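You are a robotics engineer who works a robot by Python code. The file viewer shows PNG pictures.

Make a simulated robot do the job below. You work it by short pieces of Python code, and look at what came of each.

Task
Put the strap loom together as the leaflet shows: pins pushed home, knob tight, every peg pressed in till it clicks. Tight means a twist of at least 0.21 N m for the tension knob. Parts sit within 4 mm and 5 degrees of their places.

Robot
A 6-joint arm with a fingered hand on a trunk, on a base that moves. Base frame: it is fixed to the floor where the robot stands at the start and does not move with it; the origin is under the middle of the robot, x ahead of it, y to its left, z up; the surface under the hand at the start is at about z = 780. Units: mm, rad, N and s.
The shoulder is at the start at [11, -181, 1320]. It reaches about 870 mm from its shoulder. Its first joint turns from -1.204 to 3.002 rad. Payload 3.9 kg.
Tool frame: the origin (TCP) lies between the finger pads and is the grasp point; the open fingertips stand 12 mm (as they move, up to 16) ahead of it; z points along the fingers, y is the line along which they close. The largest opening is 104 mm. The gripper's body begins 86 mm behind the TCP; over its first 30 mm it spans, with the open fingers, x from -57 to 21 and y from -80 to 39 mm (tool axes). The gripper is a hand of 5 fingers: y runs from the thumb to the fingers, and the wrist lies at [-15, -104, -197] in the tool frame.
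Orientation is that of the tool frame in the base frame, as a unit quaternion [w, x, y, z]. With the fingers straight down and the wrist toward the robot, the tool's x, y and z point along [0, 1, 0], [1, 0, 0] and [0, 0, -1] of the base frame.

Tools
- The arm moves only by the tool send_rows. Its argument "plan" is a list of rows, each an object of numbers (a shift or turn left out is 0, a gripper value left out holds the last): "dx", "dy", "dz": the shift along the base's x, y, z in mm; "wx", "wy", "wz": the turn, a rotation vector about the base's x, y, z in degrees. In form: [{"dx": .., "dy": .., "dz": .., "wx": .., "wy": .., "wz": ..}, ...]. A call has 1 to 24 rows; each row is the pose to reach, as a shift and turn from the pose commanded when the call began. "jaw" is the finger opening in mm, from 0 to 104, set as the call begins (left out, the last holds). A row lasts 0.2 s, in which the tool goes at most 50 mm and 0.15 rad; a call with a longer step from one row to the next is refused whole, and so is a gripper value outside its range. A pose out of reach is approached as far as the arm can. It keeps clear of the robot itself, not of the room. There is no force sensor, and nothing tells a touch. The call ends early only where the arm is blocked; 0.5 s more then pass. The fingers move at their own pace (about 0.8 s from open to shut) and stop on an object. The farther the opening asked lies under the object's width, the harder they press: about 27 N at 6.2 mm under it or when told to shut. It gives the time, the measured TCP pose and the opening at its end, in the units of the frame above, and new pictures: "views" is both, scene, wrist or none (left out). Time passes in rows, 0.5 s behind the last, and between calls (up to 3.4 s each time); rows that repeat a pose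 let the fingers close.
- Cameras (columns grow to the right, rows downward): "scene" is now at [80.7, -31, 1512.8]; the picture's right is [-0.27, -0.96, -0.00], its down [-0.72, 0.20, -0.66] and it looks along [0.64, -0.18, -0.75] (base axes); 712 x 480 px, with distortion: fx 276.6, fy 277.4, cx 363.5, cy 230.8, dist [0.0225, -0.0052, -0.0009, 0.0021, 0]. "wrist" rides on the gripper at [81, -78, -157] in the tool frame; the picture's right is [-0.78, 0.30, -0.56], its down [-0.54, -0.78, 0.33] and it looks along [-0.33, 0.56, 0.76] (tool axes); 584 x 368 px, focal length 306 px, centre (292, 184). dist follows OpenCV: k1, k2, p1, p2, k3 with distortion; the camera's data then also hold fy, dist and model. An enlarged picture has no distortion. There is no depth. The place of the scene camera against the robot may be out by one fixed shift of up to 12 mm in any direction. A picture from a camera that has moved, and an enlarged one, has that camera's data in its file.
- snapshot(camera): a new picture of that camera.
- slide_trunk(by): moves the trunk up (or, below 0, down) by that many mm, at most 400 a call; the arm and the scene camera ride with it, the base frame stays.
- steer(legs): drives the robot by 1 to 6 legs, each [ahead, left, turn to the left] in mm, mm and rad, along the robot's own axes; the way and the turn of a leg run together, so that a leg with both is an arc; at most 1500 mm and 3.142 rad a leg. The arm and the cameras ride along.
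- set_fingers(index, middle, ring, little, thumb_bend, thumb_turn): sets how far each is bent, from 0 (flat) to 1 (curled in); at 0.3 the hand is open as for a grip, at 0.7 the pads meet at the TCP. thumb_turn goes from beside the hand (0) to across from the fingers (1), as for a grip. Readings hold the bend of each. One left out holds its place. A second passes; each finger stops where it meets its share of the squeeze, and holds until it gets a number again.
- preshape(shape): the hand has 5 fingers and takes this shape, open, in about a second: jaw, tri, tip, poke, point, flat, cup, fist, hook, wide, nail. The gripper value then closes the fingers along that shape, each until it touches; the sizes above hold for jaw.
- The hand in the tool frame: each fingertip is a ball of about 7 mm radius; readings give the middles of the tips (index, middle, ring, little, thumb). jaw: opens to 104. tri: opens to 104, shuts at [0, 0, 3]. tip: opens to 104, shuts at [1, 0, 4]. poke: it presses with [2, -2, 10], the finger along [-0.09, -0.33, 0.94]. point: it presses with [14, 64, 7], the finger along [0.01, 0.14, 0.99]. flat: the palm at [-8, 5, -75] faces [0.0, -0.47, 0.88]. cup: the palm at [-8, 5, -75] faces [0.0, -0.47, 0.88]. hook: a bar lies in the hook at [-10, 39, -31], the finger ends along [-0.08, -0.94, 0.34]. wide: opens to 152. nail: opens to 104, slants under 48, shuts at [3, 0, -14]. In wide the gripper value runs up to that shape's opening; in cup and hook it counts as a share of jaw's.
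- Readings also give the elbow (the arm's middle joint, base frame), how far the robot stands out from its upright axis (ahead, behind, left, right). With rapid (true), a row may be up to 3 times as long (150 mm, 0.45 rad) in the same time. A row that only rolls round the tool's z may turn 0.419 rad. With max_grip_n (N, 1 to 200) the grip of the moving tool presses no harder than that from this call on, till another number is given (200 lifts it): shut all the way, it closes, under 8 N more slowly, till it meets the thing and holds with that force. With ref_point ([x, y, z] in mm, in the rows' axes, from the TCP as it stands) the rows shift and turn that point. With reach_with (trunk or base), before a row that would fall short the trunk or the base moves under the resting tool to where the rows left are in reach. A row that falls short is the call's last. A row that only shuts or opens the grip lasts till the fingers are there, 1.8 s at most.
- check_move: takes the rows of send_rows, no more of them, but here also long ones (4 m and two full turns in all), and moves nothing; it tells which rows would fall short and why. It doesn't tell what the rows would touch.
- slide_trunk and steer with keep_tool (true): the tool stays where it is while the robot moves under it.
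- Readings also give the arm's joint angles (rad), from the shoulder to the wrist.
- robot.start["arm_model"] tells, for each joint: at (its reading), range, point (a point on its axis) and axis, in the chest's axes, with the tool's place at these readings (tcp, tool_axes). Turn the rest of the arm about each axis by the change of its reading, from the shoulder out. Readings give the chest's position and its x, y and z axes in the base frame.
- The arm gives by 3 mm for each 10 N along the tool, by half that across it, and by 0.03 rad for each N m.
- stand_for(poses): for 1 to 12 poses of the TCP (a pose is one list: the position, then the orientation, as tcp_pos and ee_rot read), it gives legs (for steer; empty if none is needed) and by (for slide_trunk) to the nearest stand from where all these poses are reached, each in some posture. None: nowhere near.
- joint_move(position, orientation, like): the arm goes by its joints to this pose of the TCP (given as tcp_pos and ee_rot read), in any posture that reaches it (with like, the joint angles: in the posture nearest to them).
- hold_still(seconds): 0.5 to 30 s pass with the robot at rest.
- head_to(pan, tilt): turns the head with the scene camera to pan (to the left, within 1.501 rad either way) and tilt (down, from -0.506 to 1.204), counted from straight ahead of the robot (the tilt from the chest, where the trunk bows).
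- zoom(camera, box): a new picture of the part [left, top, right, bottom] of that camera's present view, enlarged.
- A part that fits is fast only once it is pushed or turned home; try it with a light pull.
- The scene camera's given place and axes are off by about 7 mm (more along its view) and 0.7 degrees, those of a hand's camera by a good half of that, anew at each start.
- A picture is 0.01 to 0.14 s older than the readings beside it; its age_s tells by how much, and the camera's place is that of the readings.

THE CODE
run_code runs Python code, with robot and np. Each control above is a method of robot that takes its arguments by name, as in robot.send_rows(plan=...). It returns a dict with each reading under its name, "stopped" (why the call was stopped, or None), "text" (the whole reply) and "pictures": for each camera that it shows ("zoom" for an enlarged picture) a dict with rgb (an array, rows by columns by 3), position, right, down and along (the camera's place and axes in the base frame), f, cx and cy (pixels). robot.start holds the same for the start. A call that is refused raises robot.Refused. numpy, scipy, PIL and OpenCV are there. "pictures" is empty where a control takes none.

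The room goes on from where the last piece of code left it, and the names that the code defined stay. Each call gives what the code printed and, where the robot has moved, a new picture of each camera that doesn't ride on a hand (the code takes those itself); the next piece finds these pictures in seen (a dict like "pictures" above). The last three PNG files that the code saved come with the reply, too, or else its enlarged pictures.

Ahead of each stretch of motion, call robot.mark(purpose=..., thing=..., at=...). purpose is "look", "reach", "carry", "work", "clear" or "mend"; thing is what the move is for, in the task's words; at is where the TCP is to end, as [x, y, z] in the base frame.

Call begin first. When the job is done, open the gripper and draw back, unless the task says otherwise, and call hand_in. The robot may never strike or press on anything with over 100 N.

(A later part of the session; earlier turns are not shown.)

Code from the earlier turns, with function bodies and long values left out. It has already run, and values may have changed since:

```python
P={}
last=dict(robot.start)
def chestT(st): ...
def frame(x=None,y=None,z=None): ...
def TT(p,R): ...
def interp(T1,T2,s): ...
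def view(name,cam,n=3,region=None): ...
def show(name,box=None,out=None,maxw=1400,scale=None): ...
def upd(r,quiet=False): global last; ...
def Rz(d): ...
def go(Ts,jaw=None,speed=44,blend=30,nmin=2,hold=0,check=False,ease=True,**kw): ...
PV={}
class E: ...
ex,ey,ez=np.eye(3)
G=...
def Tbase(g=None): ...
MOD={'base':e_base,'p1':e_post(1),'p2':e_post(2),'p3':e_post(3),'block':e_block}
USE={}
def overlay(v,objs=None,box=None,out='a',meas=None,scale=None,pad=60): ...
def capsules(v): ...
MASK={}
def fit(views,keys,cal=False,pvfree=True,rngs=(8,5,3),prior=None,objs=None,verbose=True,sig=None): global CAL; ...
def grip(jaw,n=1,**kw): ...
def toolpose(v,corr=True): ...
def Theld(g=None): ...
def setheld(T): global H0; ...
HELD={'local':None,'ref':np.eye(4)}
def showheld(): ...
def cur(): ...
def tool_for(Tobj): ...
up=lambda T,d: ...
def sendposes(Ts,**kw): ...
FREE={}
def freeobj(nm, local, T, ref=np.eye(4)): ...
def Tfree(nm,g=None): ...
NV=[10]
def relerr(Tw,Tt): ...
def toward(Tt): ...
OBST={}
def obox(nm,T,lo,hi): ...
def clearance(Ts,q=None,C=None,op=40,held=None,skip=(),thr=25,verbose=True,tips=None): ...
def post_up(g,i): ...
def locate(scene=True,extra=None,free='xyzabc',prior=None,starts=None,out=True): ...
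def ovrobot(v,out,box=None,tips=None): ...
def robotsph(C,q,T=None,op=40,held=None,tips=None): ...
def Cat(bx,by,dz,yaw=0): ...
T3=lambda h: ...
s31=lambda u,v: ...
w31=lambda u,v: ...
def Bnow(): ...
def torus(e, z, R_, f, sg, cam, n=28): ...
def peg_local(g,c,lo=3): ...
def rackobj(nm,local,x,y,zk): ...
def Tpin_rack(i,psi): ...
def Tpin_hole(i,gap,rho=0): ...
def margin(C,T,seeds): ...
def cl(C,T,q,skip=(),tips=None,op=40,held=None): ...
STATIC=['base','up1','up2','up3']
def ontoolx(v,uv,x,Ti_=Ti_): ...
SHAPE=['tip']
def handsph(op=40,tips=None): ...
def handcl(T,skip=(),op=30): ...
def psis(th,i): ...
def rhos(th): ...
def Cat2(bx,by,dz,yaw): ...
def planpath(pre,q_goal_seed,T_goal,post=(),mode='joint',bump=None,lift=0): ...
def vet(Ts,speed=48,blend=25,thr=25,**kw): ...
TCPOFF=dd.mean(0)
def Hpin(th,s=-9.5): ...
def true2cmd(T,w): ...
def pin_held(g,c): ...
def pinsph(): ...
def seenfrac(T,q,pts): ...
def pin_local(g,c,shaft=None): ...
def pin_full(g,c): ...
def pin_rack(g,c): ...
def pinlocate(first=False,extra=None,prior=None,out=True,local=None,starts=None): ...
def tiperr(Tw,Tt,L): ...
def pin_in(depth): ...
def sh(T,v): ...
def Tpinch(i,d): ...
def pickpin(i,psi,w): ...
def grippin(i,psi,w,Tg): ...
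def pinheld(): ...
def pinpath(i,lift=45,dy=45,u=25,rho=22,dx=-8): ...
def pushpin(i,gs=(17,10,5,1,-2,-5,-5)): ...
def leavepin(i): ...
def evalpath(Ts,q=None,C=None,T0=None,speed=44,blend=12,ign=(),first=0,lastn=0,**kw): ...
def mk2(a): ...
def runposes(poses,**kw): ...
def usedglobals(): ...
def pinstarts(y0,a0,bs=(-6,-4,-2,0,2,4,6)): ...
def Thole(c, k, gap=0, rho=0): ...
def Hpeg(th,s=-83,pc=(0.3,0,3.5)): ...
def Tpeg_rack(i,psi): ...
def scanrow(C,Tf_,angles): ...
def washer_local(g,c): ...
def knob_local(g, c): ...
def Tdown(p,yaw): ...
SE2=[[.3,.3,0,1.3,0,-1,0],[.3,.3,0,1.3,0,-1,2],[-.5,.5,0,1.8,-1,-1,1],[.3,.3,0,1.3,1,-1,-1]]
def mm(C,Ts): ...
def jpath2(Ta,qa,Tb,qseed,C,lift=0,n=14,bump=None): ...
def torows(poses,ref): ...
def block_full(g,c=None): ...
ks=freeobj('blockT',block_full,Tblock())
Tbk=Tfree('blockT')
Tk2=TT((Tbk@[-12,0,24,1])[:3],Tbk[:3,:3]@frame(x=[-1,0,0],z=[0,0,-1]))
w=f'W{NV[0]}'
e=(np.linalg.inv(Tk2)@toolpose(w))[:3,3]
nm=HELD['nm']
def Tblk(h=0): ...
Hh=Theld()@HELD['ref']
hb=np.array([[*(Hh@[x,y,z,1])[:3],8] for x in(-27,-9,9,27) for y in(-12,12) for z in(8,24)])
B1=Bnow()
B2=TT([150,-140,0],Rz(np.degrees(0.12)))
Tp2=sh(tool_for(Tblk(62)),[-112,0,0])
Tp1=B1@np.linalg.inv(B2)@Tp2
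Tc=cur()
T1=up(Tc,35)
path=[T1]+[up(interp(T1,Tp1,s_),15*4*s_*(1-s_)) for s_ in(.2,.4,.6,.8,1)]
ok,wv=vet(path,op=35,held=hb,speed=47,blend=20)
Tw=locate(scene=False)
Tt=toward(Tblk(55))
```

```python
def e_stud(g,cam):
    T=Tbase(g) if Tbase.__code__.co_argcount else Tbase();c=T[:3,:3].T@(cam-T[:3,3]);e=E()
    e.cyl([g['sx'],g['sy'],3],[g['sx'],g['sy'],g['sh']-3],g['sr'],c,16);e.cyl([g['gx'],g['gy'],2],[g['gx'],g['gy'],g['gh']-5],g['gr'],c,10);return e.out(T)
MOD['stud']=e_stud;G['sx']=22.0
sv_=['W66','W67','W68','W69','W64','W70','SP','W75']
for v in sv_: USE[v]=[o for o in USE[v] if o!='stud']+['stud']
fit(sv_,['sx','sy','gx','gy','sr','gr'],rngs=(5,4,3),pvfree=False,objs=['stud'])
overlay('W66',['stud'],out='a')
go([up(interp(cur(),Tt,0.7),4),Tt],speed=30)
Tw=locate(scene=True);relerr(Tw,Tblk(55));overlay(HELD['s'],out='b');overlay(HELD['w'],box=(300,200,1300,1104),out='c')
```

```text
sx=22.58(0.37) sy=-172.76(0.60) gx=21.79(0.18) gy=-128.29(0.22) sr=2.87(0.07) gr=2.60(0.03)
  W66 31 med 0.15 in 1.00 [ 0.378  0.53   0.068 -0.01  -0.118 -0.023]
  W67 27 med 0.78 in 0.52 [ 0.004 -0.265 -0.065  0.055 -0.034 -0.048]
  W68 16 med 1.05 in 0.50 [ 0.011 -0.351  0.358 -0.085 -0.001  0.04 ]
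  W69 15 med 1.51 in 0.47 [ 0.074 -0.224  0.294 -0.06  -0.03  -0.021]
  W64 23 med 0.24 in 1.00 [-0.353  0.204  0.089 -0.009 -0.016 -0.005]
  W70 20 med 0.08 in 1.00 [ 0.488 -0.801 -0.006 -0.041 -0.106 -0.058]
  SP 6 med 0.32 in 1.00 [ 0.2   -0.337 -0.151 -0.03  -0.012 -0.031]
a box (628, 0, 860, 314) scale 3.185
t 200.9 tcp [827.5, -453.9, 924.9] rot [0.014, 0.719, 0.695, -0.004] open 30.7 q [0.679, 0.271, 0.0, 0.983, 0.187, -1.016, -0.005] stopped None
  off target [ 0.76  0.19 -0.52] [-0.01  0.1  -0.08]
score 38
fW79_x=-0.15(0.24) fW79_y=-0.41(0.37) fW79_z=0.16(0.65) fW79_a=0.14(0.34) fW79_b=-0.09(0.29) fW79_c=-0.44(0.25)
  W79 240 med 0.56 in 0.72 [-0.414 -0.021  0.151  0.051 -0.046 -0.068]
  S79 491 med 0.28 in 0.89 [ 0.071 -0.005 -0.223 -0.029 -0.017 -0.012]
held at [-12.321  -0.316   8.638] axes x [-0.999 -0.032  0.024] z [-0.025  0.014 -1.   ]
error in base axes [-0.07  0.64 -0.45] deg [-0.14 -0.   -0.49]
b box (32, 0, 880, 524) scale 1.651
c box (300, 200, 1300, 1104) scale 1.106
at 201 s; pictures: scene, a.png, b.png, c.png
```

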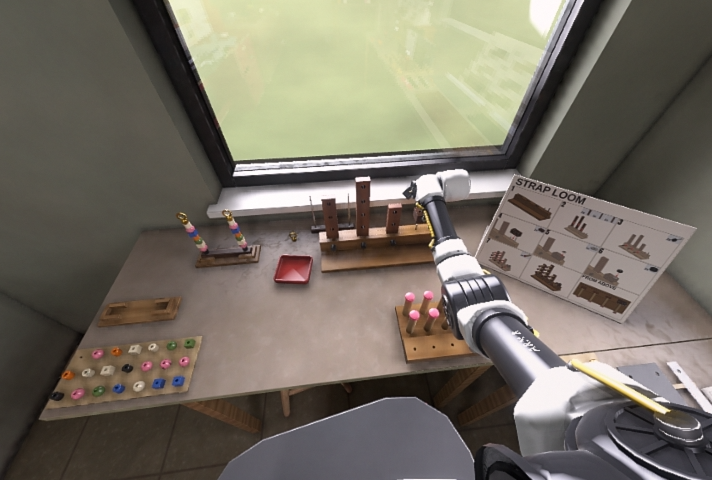

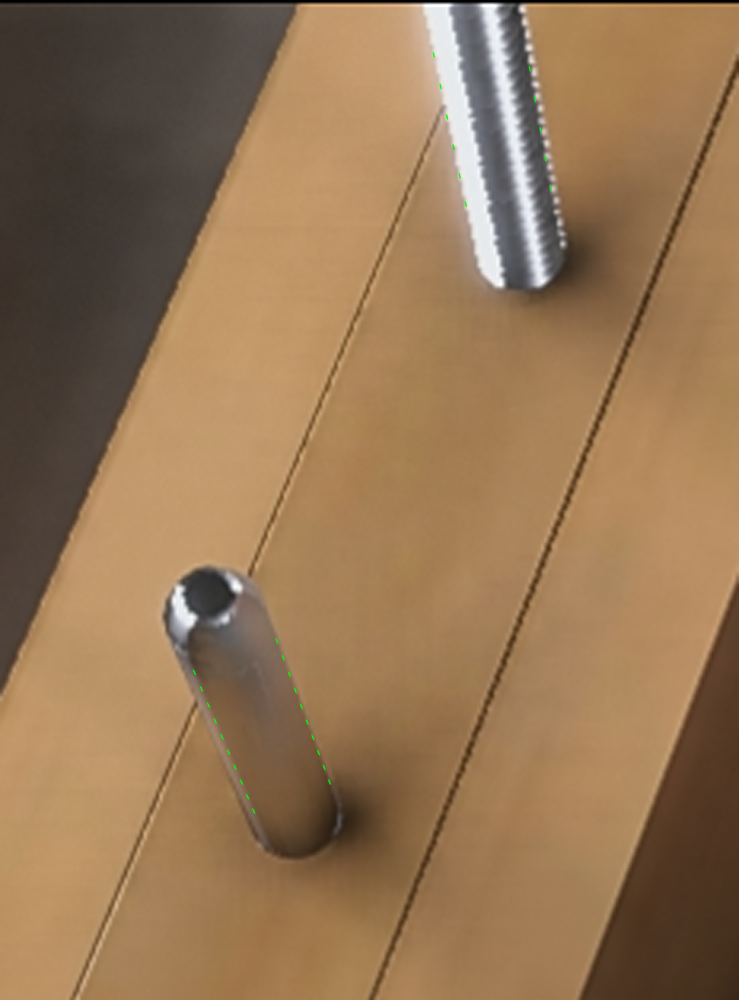

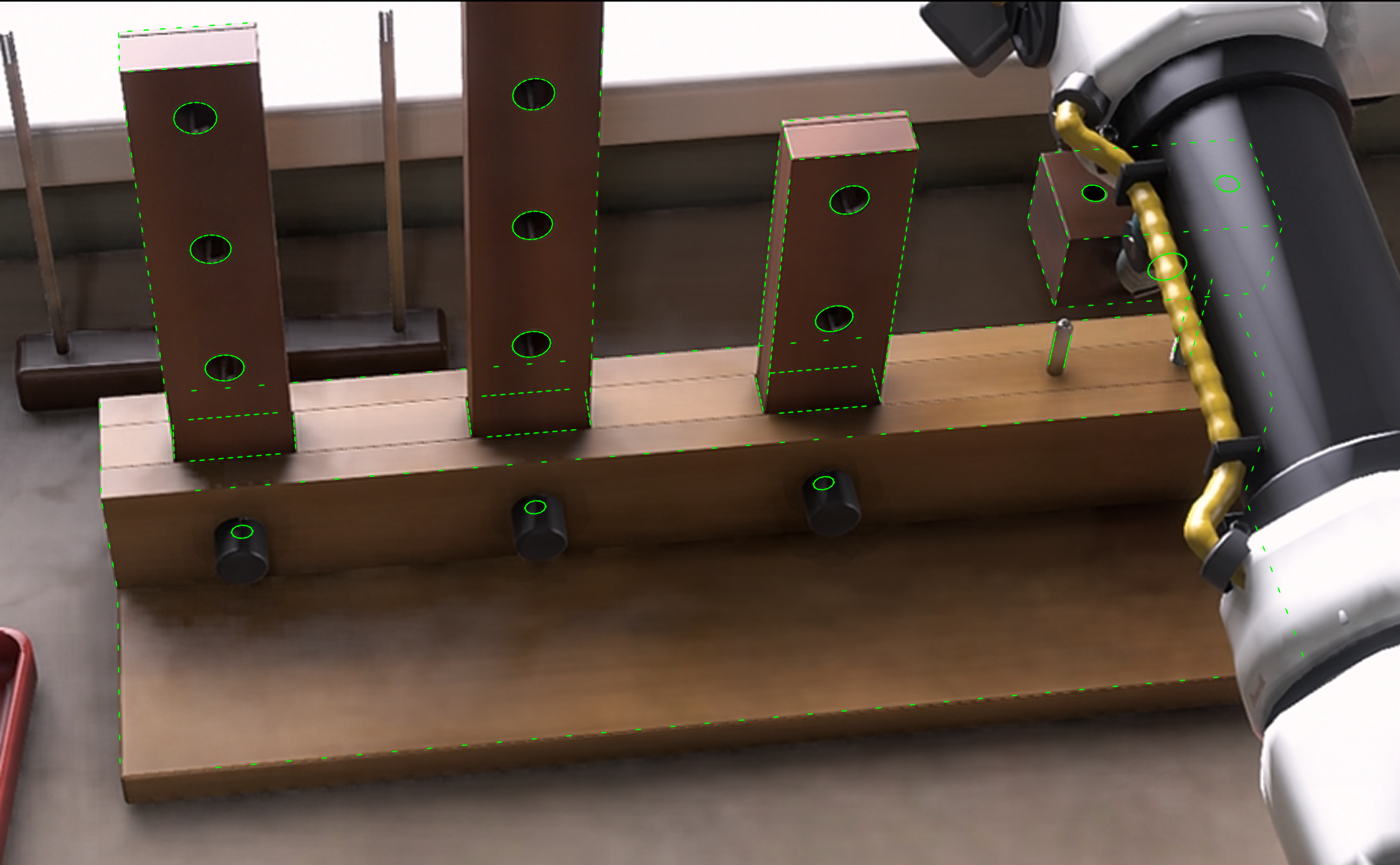

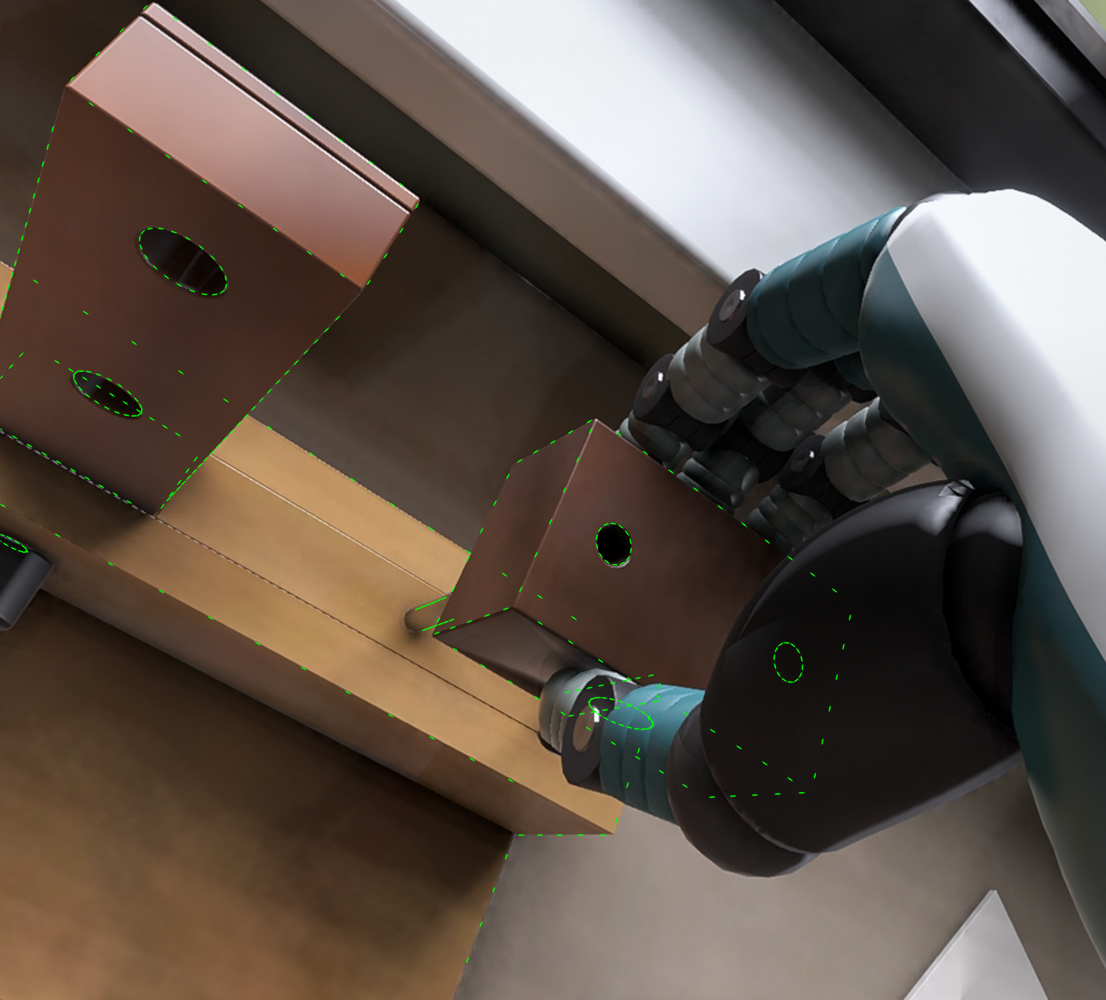

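```python
G.update(gx=22.05,sx=22.05,gy=-128.25,sy=-172.25,kh1=-22.,kh2=22.,kr1=3.7,kr2=3.7,kL=69.7,kW=39.8,kH=31.75)
_caps0=capsules;NOCAPS=set()
def capsules(v): return [] if v in NOCAPS else _caps0(v)
def block_dense(g,c=None):
    e=E();e.box([-g['kL']/2,-g['kW']/2,0],[g['kL']/2,g['kW']/2,g['kH']],(24,14,12))
    e.circ([g['kh1'],0,g['kH']],ex,ey,g['kr1'],ez,20);e.circ([g['kh2'],0,g['kH']],ex,ey,g['kr2'],ez,20);return e
# calibrate the block's apparent size on the table views
freeobj('blockT2',block_dense,Tbk);kk=FREE['blockT2'][2]
for v in('W75z','W76'): USE[v]=['blockT2']
sc_=[v for v in P if v.startswith('S') and v in USE and 'block' in USE[v]];print(sc_)
fit(['W75z','W76'],[kk[0],kk[1],kk[5],'kW','kH','kL'],rngs=(4,3),pvfree=False,prior={'kL':(69.8,.2),'kH':(31.85,.2),'kW':(39.8,.2)})
def blocklocate(w,s=None,mask=None,T=None):
    wz=w+'z';view(wz,'wrist',6,(215,175,365,300));PV[wz]=PV[w].copy();nm='f'+wz
    ks=freeobj(nm,block_dense,toolpose(w)@Theld(),HELD['ref']);USE[wz]=[nm];vs=[wz]
    if s: USE[s]=[nm];NOCAPS.add(s);MASK[s]=[mask];vs.append(s)
    fit(vs,ks,rngs=(8,5,3,3),pvfree=False);Tw=Tfree(nm);setheld(np.linalg.inv(toolpose(w))@Tw@np.linalg.inv(HELD['ref']));HELD['T']=Tw;showheld();return Tw
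mask=(np.array([(1040,0),(1040,120),(1072,152),(1110,175),(1112,296),(1150,300),(1160,380),(1180,600),(1400,865),(1400,0)])/1.651+[32,0]).tolist()
Tw=blocklocate('W79','S79',mask);relerr(Tw,Tblk(55))
print('stud hole',(np.linalg.inv(Tbase())@Tw@[22,0,0,1]).round(2),'pin hole',(np.linalg.inv(Tbase())@Tw@[-22,0,0,1]).round(2))
overlay('S79',out='a');overlay('W79z',out='b')
```

```text
['S0', 'S1', 'S2', 'S3', 'S4', 'S7', 'S8', 'S9', 'S14', 'S30']
blockT2_x=0.10(0.06) blockT2_y=-0.07(0.04) blockT2_c=0.03(0.06) kW=39.69(0.07) kH=31.83(0.11) kL=69.70(0.10)
  W75z 135 med 0.36 in 0.83 [ 1.132 -0.396 -0.189 -0.05  -0.12  -0.084]
  W76 107 med 0.19 in 0.88 [ 0.169 -0.122  0.091 -0.004 -0.024 -0.004]
fW79z_x=0.12(0.08) fW79z_y=-0.20(0.13) fW79z_z=0.08(0.22) fW79z_a=0.08(0.15) fW79z_b=0.03(0.11) fW79z_c=-0.01(0.09)
  W79z 96 med 0.50 in 0.68 [-0.414 -0.021  0.151  0.051 -0.046 -0.068]
  S79 86 med 0.26 in 0.93 [ 0.071 -0.005 -0.223 -0.029 -0.017 -0.012]
held at [-12.436  -0.518   8.556] axes x [-0.999 -0.032  0.025] z [-0.025  0.013 -1.   ]
error in base axes [-0.51  0.25 -0.36] deg [-0.11 -0.08 -0.51]
stud hole [  21.35 -172.     54.68    1.  ] pin hole [  21.74 -128.     54.59    1.  ]
a box (594, 24, 868, 245) scale 4.000
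b box (37, 50, 901, 751) scale 1.427
at 201 s; pictures: a.png, b.png
```

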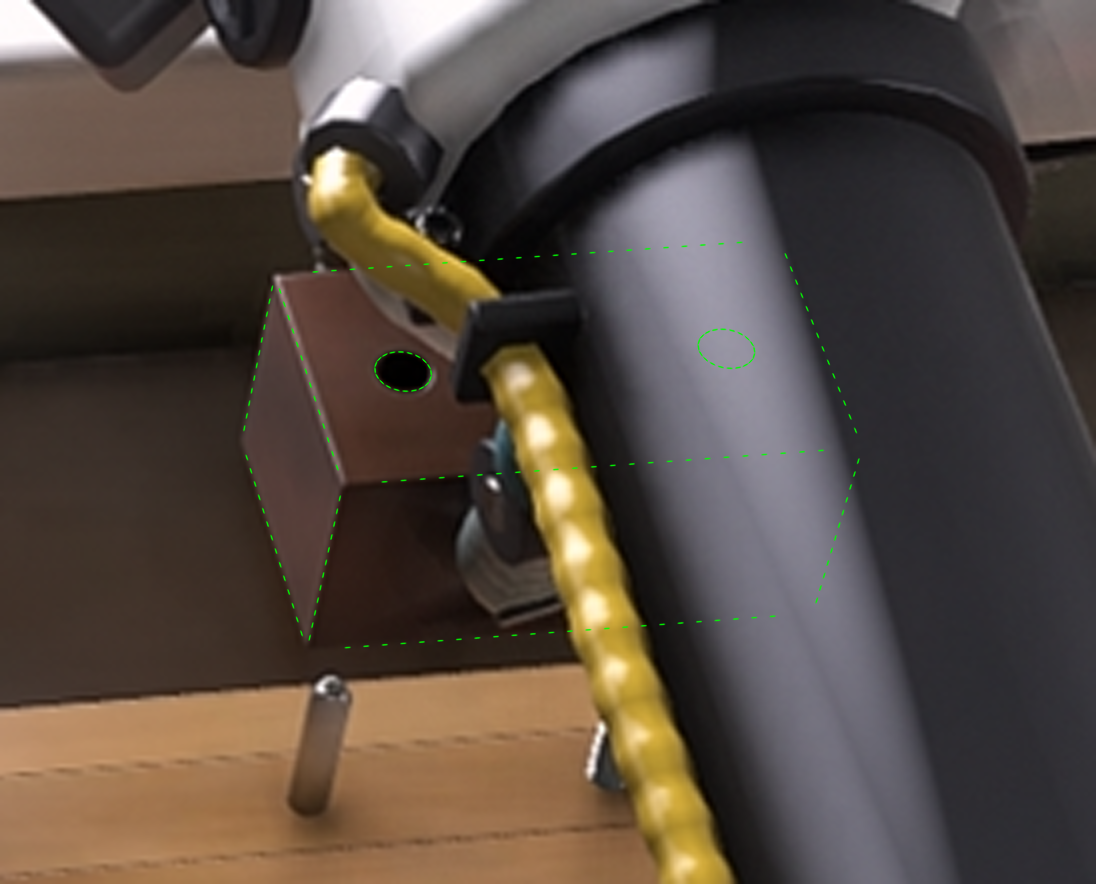

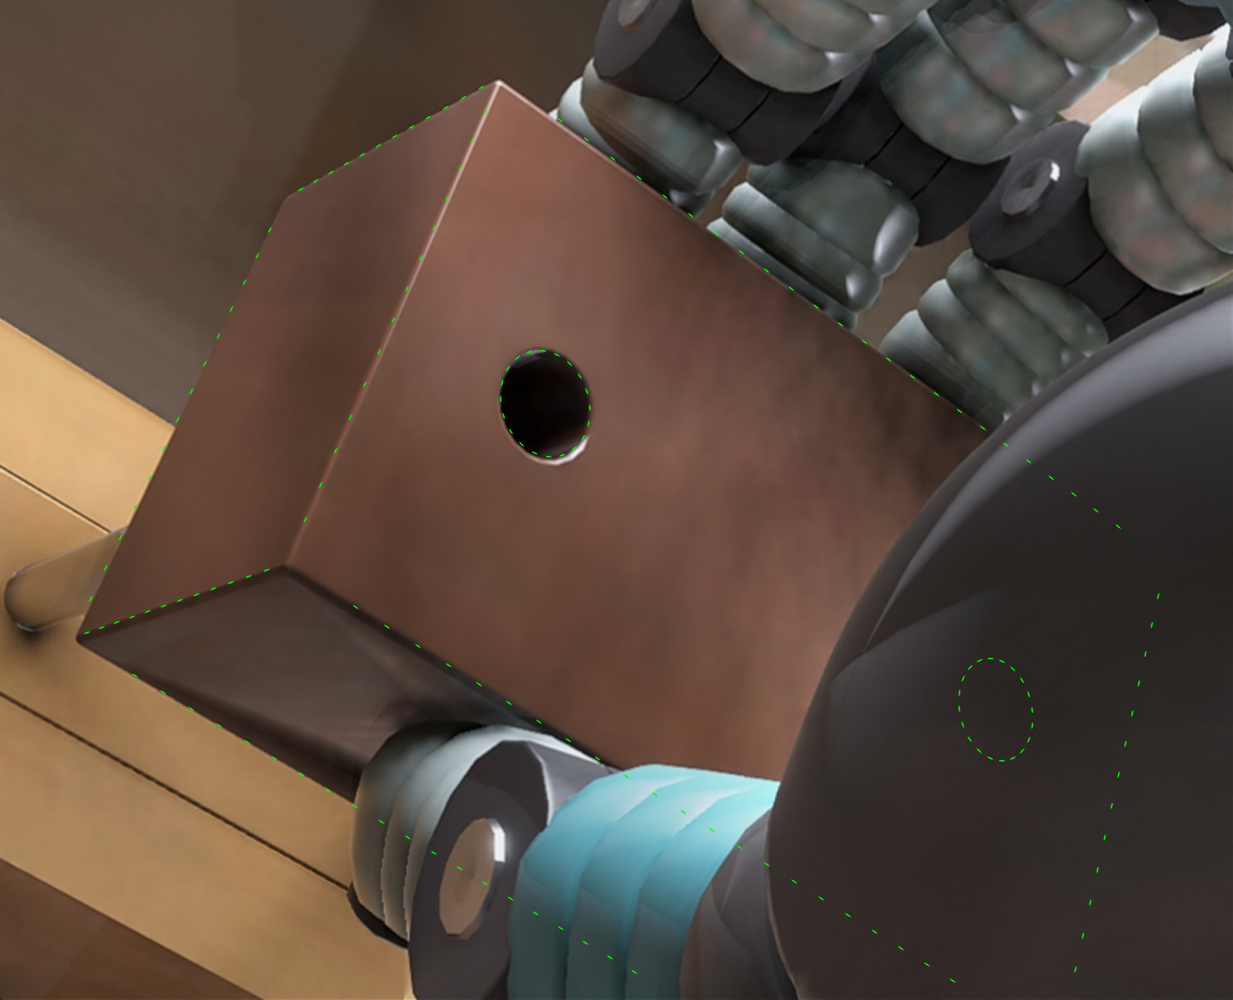

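```python
sendposes([toward(Tblk(h_)) for h_ in(52,49.5,47,44.5,43)])
def blkcheck(h_):
    NV[0]+=1;w=f'W{NV[0]}';view(w,'wrist',3);USE[w]=STATIC;fit([w],[],rngs=(8,5,3))
    Tw=blocklocate(w);relerr(Tw,Tblk(h_));print('stud hole',(np.linalg.inv(Tbase())@Tw@[22,0,0,1]).round(2),'pin hole',(np.linalg.inv(Tbase())@Tw@[-22,0,0,1]).round(2));overlay(w+'z',out='a')
blkcheck(43)
```

```text
t 202.2 tcp [827.8, -454.0, 913.3] rot [0.012, 0.716, 0.698, -0.004] open 30.8 q [0.686, 0.269, 0.0, 0.937, 0.195, -0.979, -0.024] stopped None
  off target [-0.7  -0.84  0.09] [ 0.   -0.05 -0.12]

  W80 195 med 0.66 in 0.69 [ 0.199  0.839  0.696  0.076 -0.098  0.009]
fW80z_x=-0.24(0.09) fW80z_y=0.09(0.15) fW80z_z=-0.30(0.24) fW80z_a=-0.14(0.13) fW80z_b=0.08(0.11) fW80z_c=-0.77(0.09)
  W80z 98 med 0.54 in 0.72 [ 0.199  0.839  0.696  0.076 -0.098  0.009]
held at [-12.187  -0.425   8.854] axes x [-0.999 -0.046  0.026] z [-0.027  0.015 -1.   ]
error in base axes [0.12 0.4  0.35] deg [ 0.11  0.06 -0.84]
stud hole [  21.84 -171.85   43.31    1.  ] pin hole [  22.49 -127.85   43.39    1.  ]
a box (34, 47, 901, 751) scale 1.420
at 202 s; pictures: scene, a.png
```

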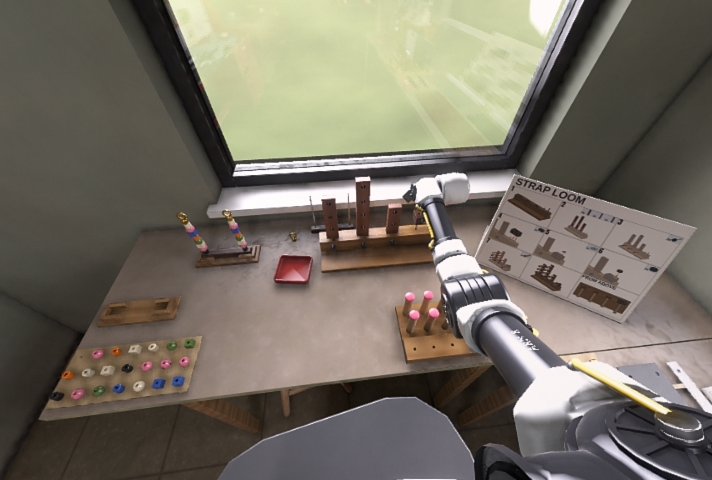

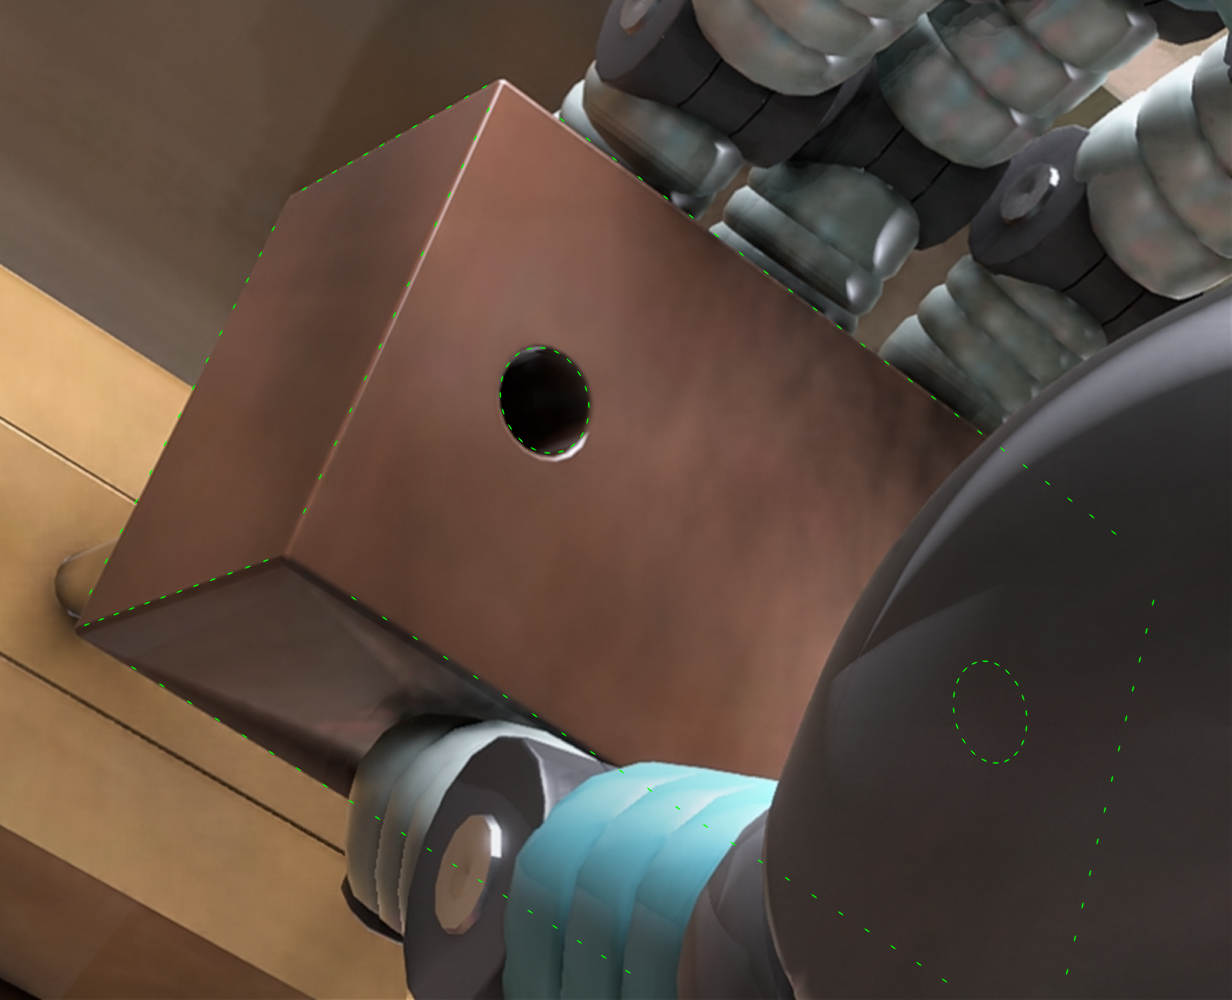

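```python
sendposes([toward(Tblk(h_)) for h_ in(39,33,27,23,20,17)])
blkcheck(17)
```

```text
t 204.3 tcp [827.7, -453.8, 887.8] rot [0.015, 0.71, 0.704, -0.002] open 30.4 q [0.691, 0.262, 0.0, 0.843, 0.215, -0.885, -0.066] stopped None
  off target [-1.08  1.66 -0.86] [ 0.23 -0.27  0.17]

  W81 116 med 0.86 in 0.57 [ 0.902 -0.5   -0.244 -0.098 -0.113  0.029]
fW81z_x=0.04(0.11) fW81z_y=-0.17(0.19) fW81z_z=0.27(0.32) fW81z_a=0.27(0.16) fW81z_b=-0.38(0.10) fW81z_c=-0.23(0.10)
  W81z 90 med 0.51 in 0.77 [ 0.902 -0.5   -0.244 -0.098 -0.113  0.029]
held at [-12.231  -0.588   8.584] axes x [-0.999 -0.05   0.019] z [-0.02   0.011 -1.   ]
error in base axes [-0.27 -0.05 -1.4 ] deg [-0.24 -0.54 -0.06]
stud hole [  21.76 -172.3    15.69    1.  ] pin hole [  21.81 -128.3    15.51    1.  ]
a box (34, 48, 901, 751) scale 1.422
at 204 s; pictures: scene, a.png
```

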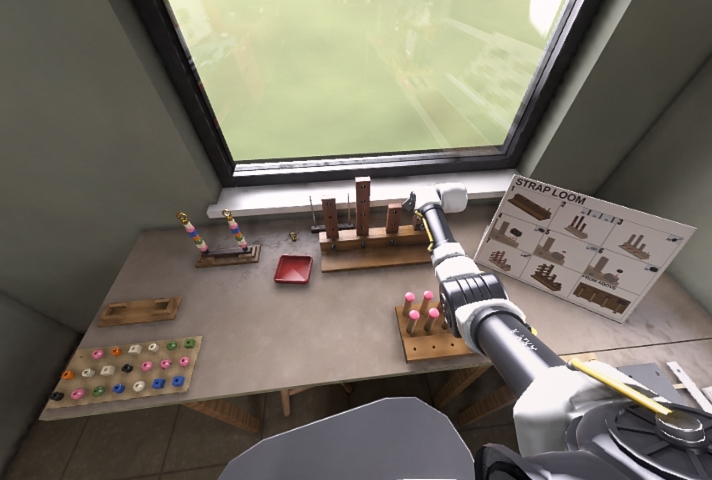

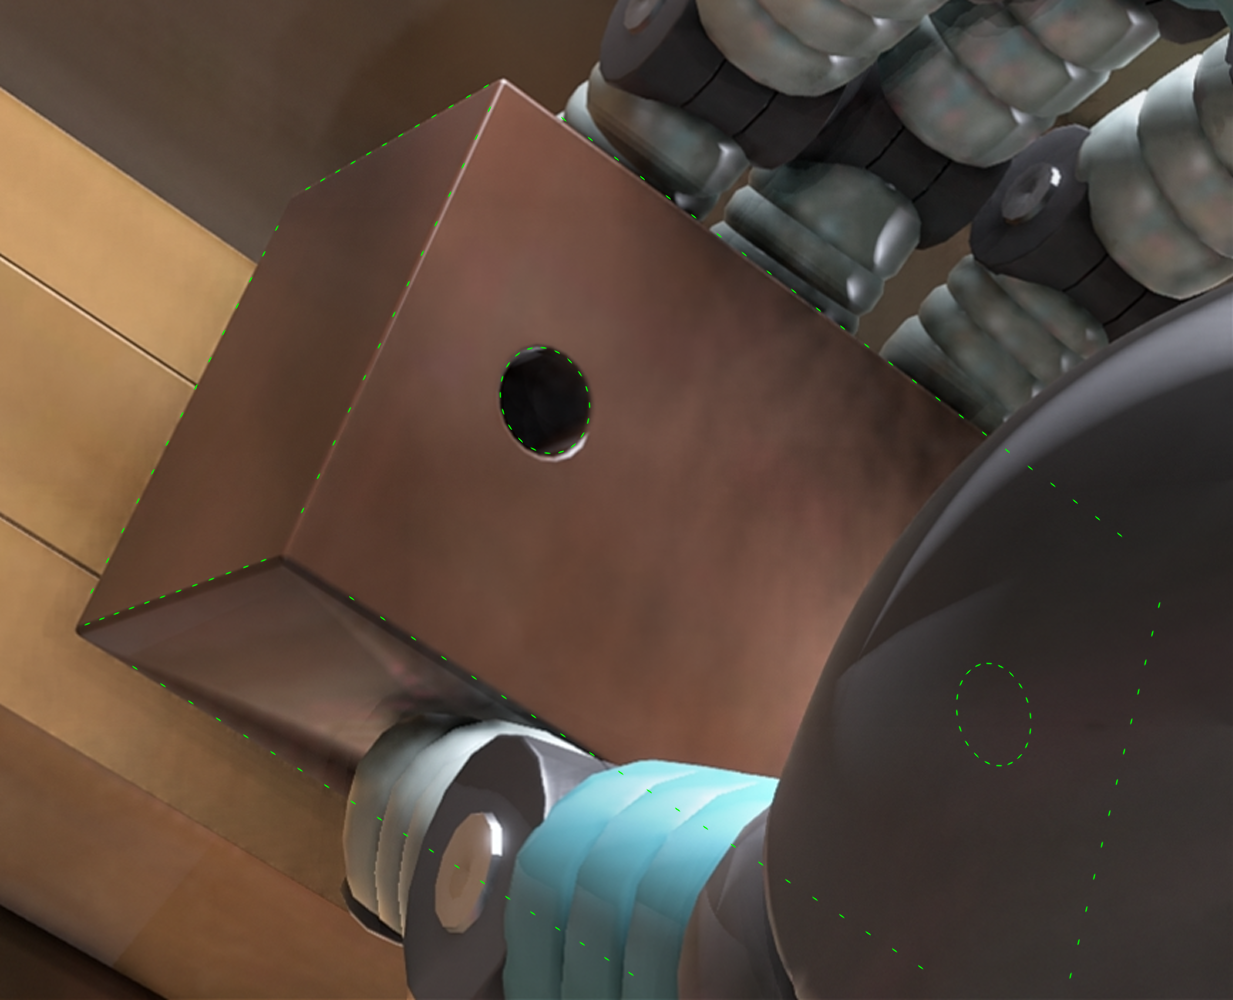

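```python
Tc=cur();sendposes([up(Tc,-d_) for d_ in(4,9,13,15.5,17)])
blkcheck(0)
Tc=cur();robot.mark(purpose='clear',thing='block',at=[float(v) for v in up(Tc,55)[:3,3]])
sendposes([Tc,Tc,up(Tc,8),up(Tc,25),sh(Tc,[-4,0,45]),sh(Tc,[-10,0,58])],jaw=58.)
obox('block',Tblk(0),[-35,-20,0],[35,20,32])
NV[0]+=1;w=f'W{NV[0]}';view(w,'wrist',3);USE[w]=STATIC;fit([w],[],rngs=(8,5,3))
ks=freeobj('blockP',block_full,Tblk(0));USE[w]=STATIC+['blockP'];fit([w],[ks[0],ks[1],ks[2],ks[5]],rngs=(6,4,3));overlay(w,box=(200,100,1300,1104),out='b')
```

```text
t 205.6 tcp [827.4, -453.2, 872.3] rot [0.016, 0.71, 0.704, -0.001] open 30.4 q [0.705, 0.255, 0.0, 0.77, 0.216, -0.824, -0.079] stopped None
  off target [ 0.37 -0.36  2.58] [-0.05 -0.07  0.05]

  W82 158 med 0.71 in 0.68 [ 0.465  0.073 -0.451  0.017 -0.136 -0.035]
fW82z_x=-0.04(0.09) fW82z_y=0.00(0.14) fW82z_z=0.02(0.24) fW82z_a=-0.17(0.14) fW82z_b=0.20(0.09) fW82z_c=-0.29(0.09)
  W82z 92 med 0.45 in 0.80 [ 0.465  0.073 -0.451  0.017 -0.136 -0.035]
held at [-12.19   -0.584   8.566] axes x [-0.998 -0.055  0.023] z [-0.024  0.013 -1.   ]
error in base axes [-0.37  0.39  0.91] deg [-0.01 -0.46 -0.33]
stud hole [  21.55 -171.86    0.91    1.  ] pin hole [  21.8  -127.86    0.9     1.  ]
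a box (34, 46, 901, 751) scale 1.418
t 208.3 tcp [816.9, -453.8, 929.8] rot [0.016, 0.71, 0.704, -0.001] open 57.7 q [0.628, 0.284, 0.0, 1.08, 0.216, -1.056, -0.019] stopped None
  off target [-0.29 -0.44 -0.25] [-0.11  0.02 -0.09]

  W83 206 med 0.70 in 0.70 [-0.023  1.04  -0.137  0.106 -0.137  0.073]
blockP_x=-0.58(0.17) blockP_y=-0.80(0.22) blockP_z=0.71(0.47) blockP_c=-0.40(0.16)
  W83 300 med 0.57 in 0.75 [-0.042  1.033 -0.128  0.113 -0.145  0.073]
b box (200, 100, 1300, 1104) scale 0.996
at 208 s; pictures: scene, a.png, b.png
```

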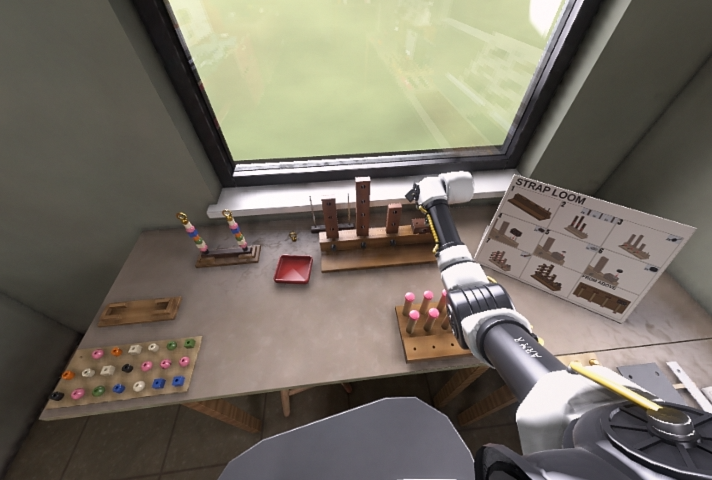

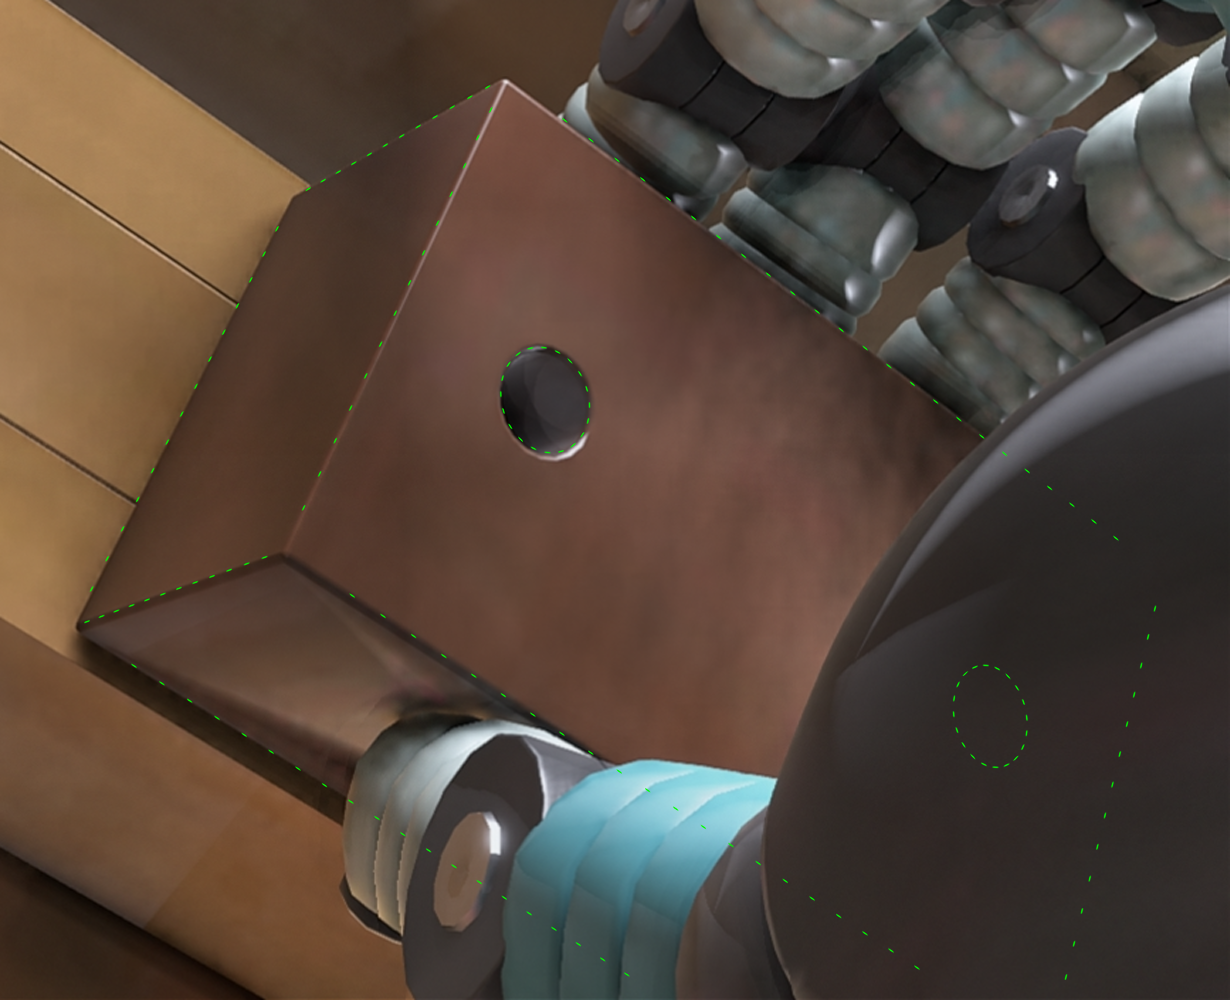

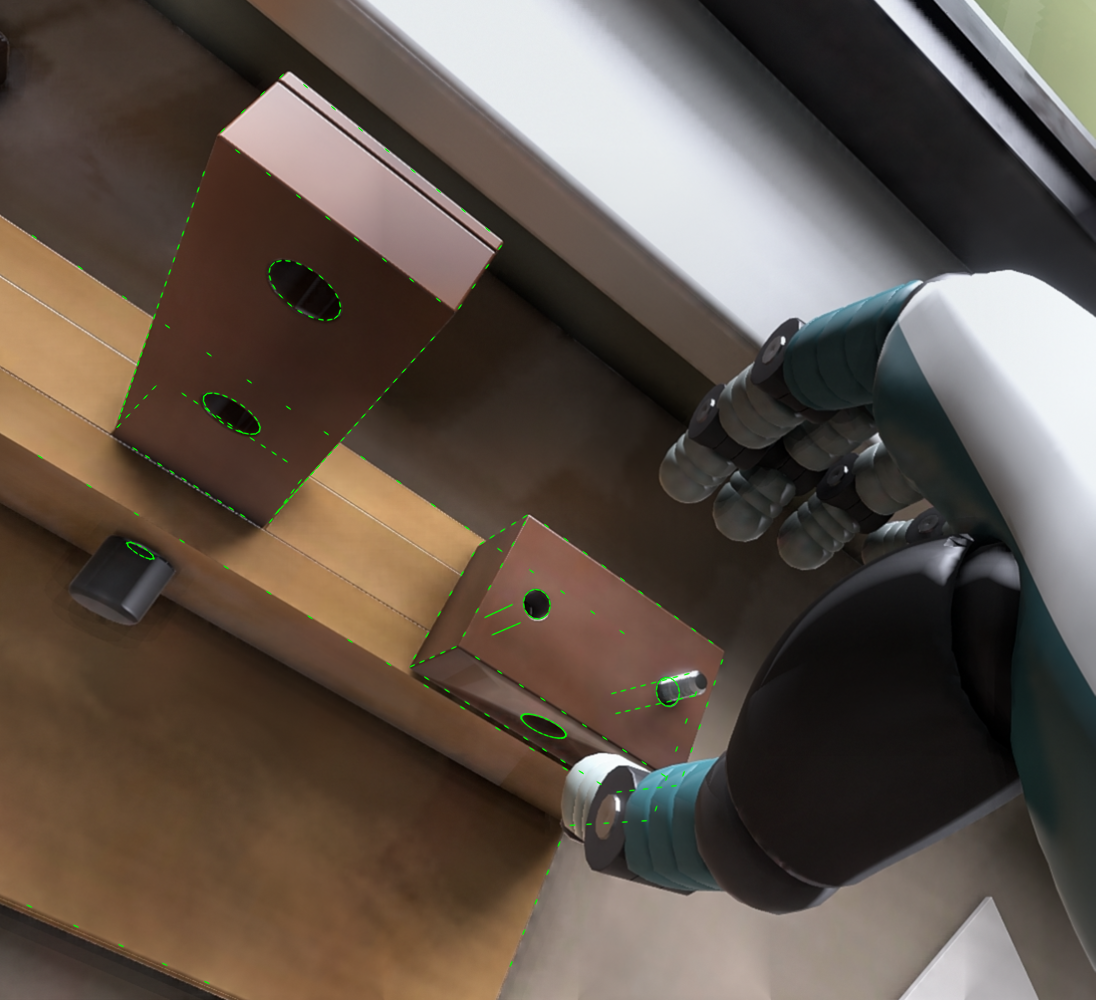

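```python
view(w+'z','wrist',6,(215,205,325,300));PV[w+'z']=PV[w].copy();show(w+'z',out='a',scale=1.8)
SHAPE[0]='tip';PC=np.array([0.7,0,3.7])+TCPOFF
Tw_=Tfree('washer');nW=Tw_[:3,2];hW=np.degrees(np.arctan2(nW[1],nW[0]));yW=Rz(hW+90)@[1,0,0];RW=frame(y=yW,z=-nW)
TgW=TT(Tw_[:3,3]-1.0*RW[:,0]-RW@PC,RW);print(TgW.round(2))
obox('washer',TT([436,-485.5,809],np.eye(3)),[0,-3,0],[32,3,8.5]);obox('knob',TT([458.2,-545.1,809],np.eye(3)),[-16,-16,0],[16,16,16.2])
print(OBST['rack2'])
C=chestT(last);m_,qW=margin(C,TgW,SE2);print(m_,qW);clearance([TgW],q=qW,op=34,thr=40)
TaW=TgW@TT([0,0,-28],np.eye(3));TaW2=up(TgW@TT([0,0,-80],np.eye(3)),25)
for lift in(20,50,80):
  for u in(15,40):
    TaW2=up(TgW@TT([0,0,-70],np.eye(3)),u)
    try: path=planpath([],qW,TaW2,post=[TaW],lift=lift);print(lift,u,evalpath(path,op=60,speed=47,blend=25))
    except AssertionError as e: print(e)
```

```text
[[   0.71   -0.46    0.53  433.37]
 [  -0.37   -0.89   -0.28 -484.12]
 [   0.6    -0.     -0.8   819.07]
 [   0.      0.      0.      1.  ]]
('b', array([[   0.999,   -0.053,    0.   , -531.536],
       [   0.053,    0.999,    0.   ,  311.713],
       [   0.   ,    0.   ,    1.   , -795.3  ],
       [   0.   ,    0.   ,    0.   ,    1.   ]]), array([ -51.5 , -100.  ,   -0.75]), array([ 27.5 , 125.  ,  14.25]))
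0.19544616888585217 [-0.451 -0.005  0.     1.728 -0.911 -1.327  2.644]
ikerr 0.0 q end [-0.45 -0.    1.73 -0.91 -1.33  2.64] min [-0.45 -0.    1.73 -0.91 -1.33  2.64] max [-0.45 -0.    1.73 -0.91 -1.33  2.64] 
  close: {('hand', 'table'): (28, 0), ('hand', 'rack'): (35, 0), ('hand', 'rack2'): (0, 0), ('hand', 'knob'): (21, 0), ('hand', 'washer'): (11, 0)}
20 15 {'n': 19, 'err': np.float64(0.0), 'sv': np.float64(0.45), 'dq': np.float64(0.18), 'cl': -18, 'who': (('hand', 'peg2'), (-18, 8)), 'q1min': np.float64(-0.11), 'qend': array([-0.505, -0.04 ,  0.   ,  1.836, -0.935, -1.352,  2.596])}
20 40 {'n': 19, 'err': np.float64(0.0), 'sv': np.float64(0.44), 'dq': np.float64(0.18), 'cl': -19, 'who': (('hand', 'peg2'), (-19, 9)), 'q1min': np.float64(-0.12), 'qend': array([-0.505, -0.04 ,  0.   ,  1.836, -0.935, -1.352,  2.596])}
50 15 {'n': 19, 'err': np.float64(0.0), 'sv': np.float64(0.44), 'dq': np.float64(0.18), 'cl': -16, 'who': (('hand', 'peg6'), (-16, 11)), 'q1min': np.float64(-0.11), 'qend': array([-0.505, -0.04 ,  0.   ,  1.836, -0.935, -1.352,  2.596])}
50 40 {'n': 19, 'err': np.float64(0.0), 'sv': np.float64(0.43), 'dq': np.float64(0.18), 'cl': -14, 'who': (('hand', 'peg6'), (-14, 11)), 'q1min': np.float64(-0.12), 'qend': array([-0.505, -0.04 ,  0.   ,  1.836, -0.935, -1.352,  2.596])}
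80 15 {'n': 19, 'err': np.float64(0.0), 'sv': np.float64(0.44), 'dq': np.float64(0.19), 'cl': -13, 'who': (('hand', 'cap6'), (-13, 11)), 'q1min': np.float64(-0.11), 'qend': array([-0.505, -0.04 ,  0.   ,  1.836, -0.935, -1.352,  2.596])}
80 40 {'n': 19, 'err': np.float64(0.0), 'sv': np.float64(0.43), 'dq': np.float64(0.18), 'cl': -2, 'who': (('hand', 'cap2'), (-2, 10)), 'q1min': np.float64(-0.13), 'qend': array([-0.505, -0.04 ,  0.   ,  1.836, -0.935, -1.352,  2.596])}
at 208 s; pictures: a.png
```

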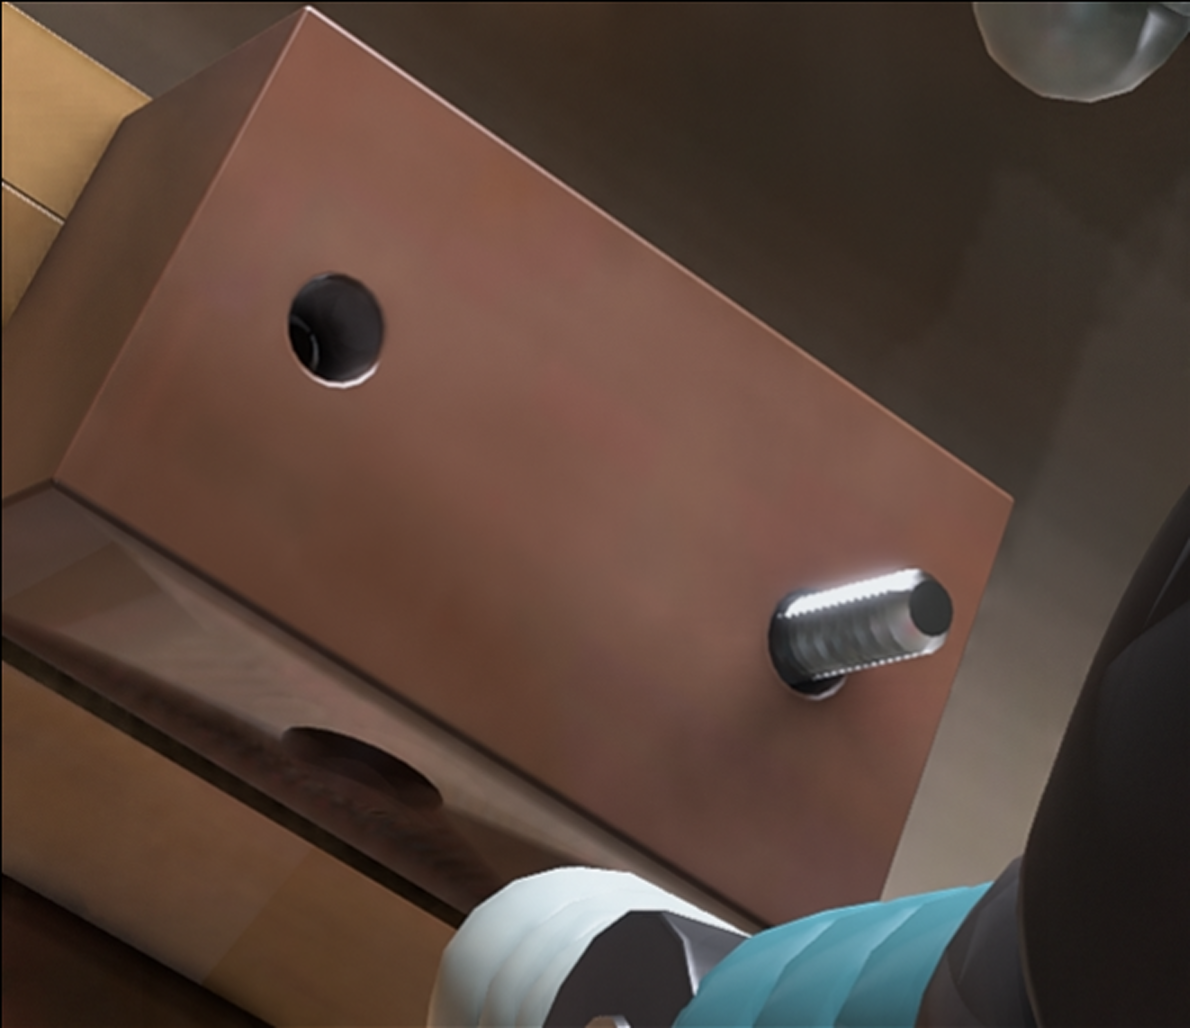

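```python
def arc(Ta,Tb,lift=0,n=10,side=(0,0,0),rexp=1.0):
    out=[]
    for s_ in np.linspace(0,1,n+1)[1:]:
        T=interp(Ta,Tb,s_**rexp);T[:3,3]=Ta[:3,3]*(1-s_)+Tb[:3,3]*s_+4*s_*(1-s_)*(np.array(side,float)+[0,0,lift]);out.append(T)
    return out
Tc=cur()
for lift in(10,25):
  for u in(30,50):
    TaW2=up(TgW@TT([0,0,-75],np.eye(3)),u);path=arc(Tc,TaW2,lift)+[TaW];print(lift,u,TaW2[:3,3].round(0),evalpath(path,op=60,speed=47,blend=25,lastn=1))
```

```text
10 30 [ 394. -463.  909.] {'n': 19, 'err': np.float64(0.0), 'sv': np.float64(0.43), 'dq': np.float64(0.19), 'cl': 10, 'who': (('hand', 'cap7'), (10, 12)), 'q1min': np.float64(-0.12), 'qend': array([-0.505, -0.04 ,  0.   ,  1.836, -0.935, -1.352,  2.596])}
10 50 [ 394. -463.  929.] {'n': 19, 'err': np.float64(0.0), 'sv': np.float64(0.42), 'dq': np.float64(0.2), 'cl': 25, 'who': (('hand', 'cap7'), (25, 11)), 'q1min': np.float64(-0.14), 'qend': array([-0.505, -0.04 ,  0.   ,  1.836, -0.935, -1.352,  2.596])}
25 30 [ 394. -463.  909.] {'n': 19, 'err': np.float64(0.0), 'sv': np.float64(0.43), 'dq': np.float64(0.19), 'cl': 20, 'who': (('hand', 'cap7'), (20, 12)), 'q1min': np.float64(-0.12), 'qend': array([-0.505, -0.04 ,  0.   ,  1.836, -0.935, -1.352,  2.596])}
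25 50 [ 394. -463.  929.] {'n': 19, 'err': np.float64(0.0), 'sv': np.float64(0.42), 'dq': np.float64(0.2), 'cl': 36, 'who': (('hand', 'cap7'), (36, 12)), 'q1min': np.float64(-0.14), 'qend': array([-0.505, -0.04 ,  0.   ,  1.836, -0.935, -1.352,  2.596])}
at 208 s; pictures: none, as the robot has not moved
```

```python
TaW2=sh(TgW@TT([0,0,-75],np.eye(3)),[4,-15,42]);path=arc(Tc,TaW2,20)+[TaW]
ok,wv=vet(path,op=60,speed=47)
if ok:
    robot.mark(purpose='reach',thing='washer',at=[float(v) for v in TgW[:3,3]])
    upd(robot.preshape(shape='tip'))
    go(path,jaw=36,speed=47)
    NV[0]+=1;w=f'W{NV[0]}';view(w,'wrist',3);USE[w]=['washer','knob','peg6','peg7','peg8','peg9'];fit([w],[],rngs=(10,6,3));overlay(w,box=(0,0,1752,1104),out='a')
    print((np.linalg.inv(TgW)@toolpose(w)).round(2))
    NV[0]+=1;s_v=f'S{NV[0]}';view(s_v,'scene',6,(310,170,460,280));USE[s_v]=STATIC+['blockP'];fit([s_v],[],rngs=(6,4,3));fit([s_v,'W83'],FREE['blockP'][2],rngs=(4,3));overlay(s_v,out='b')
```

```text
ikerr 0.0 q end [-0.51 -0.04  1.84 -0.93 -1.35  2.6 ] min [-0.57 -0.05  1.15 -0.93 -1.46  0.05] max [ 0.57  0.32  2.14  0.21 -1.06  2.6 ] 
  close: {('hand', 'rack2'): (23, 18)}
 rows 19 sv 0.43 dq 0.20 would fall short: row 15, 16, 17, 18, 19 (row 15: the arm would meet the robot's body; short by 19.0 mm and 0.105 rad; another posture of the arm reaches the last pose; with reach_with the robot looks for a place from wh
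at 208 s; pictures: scene
```

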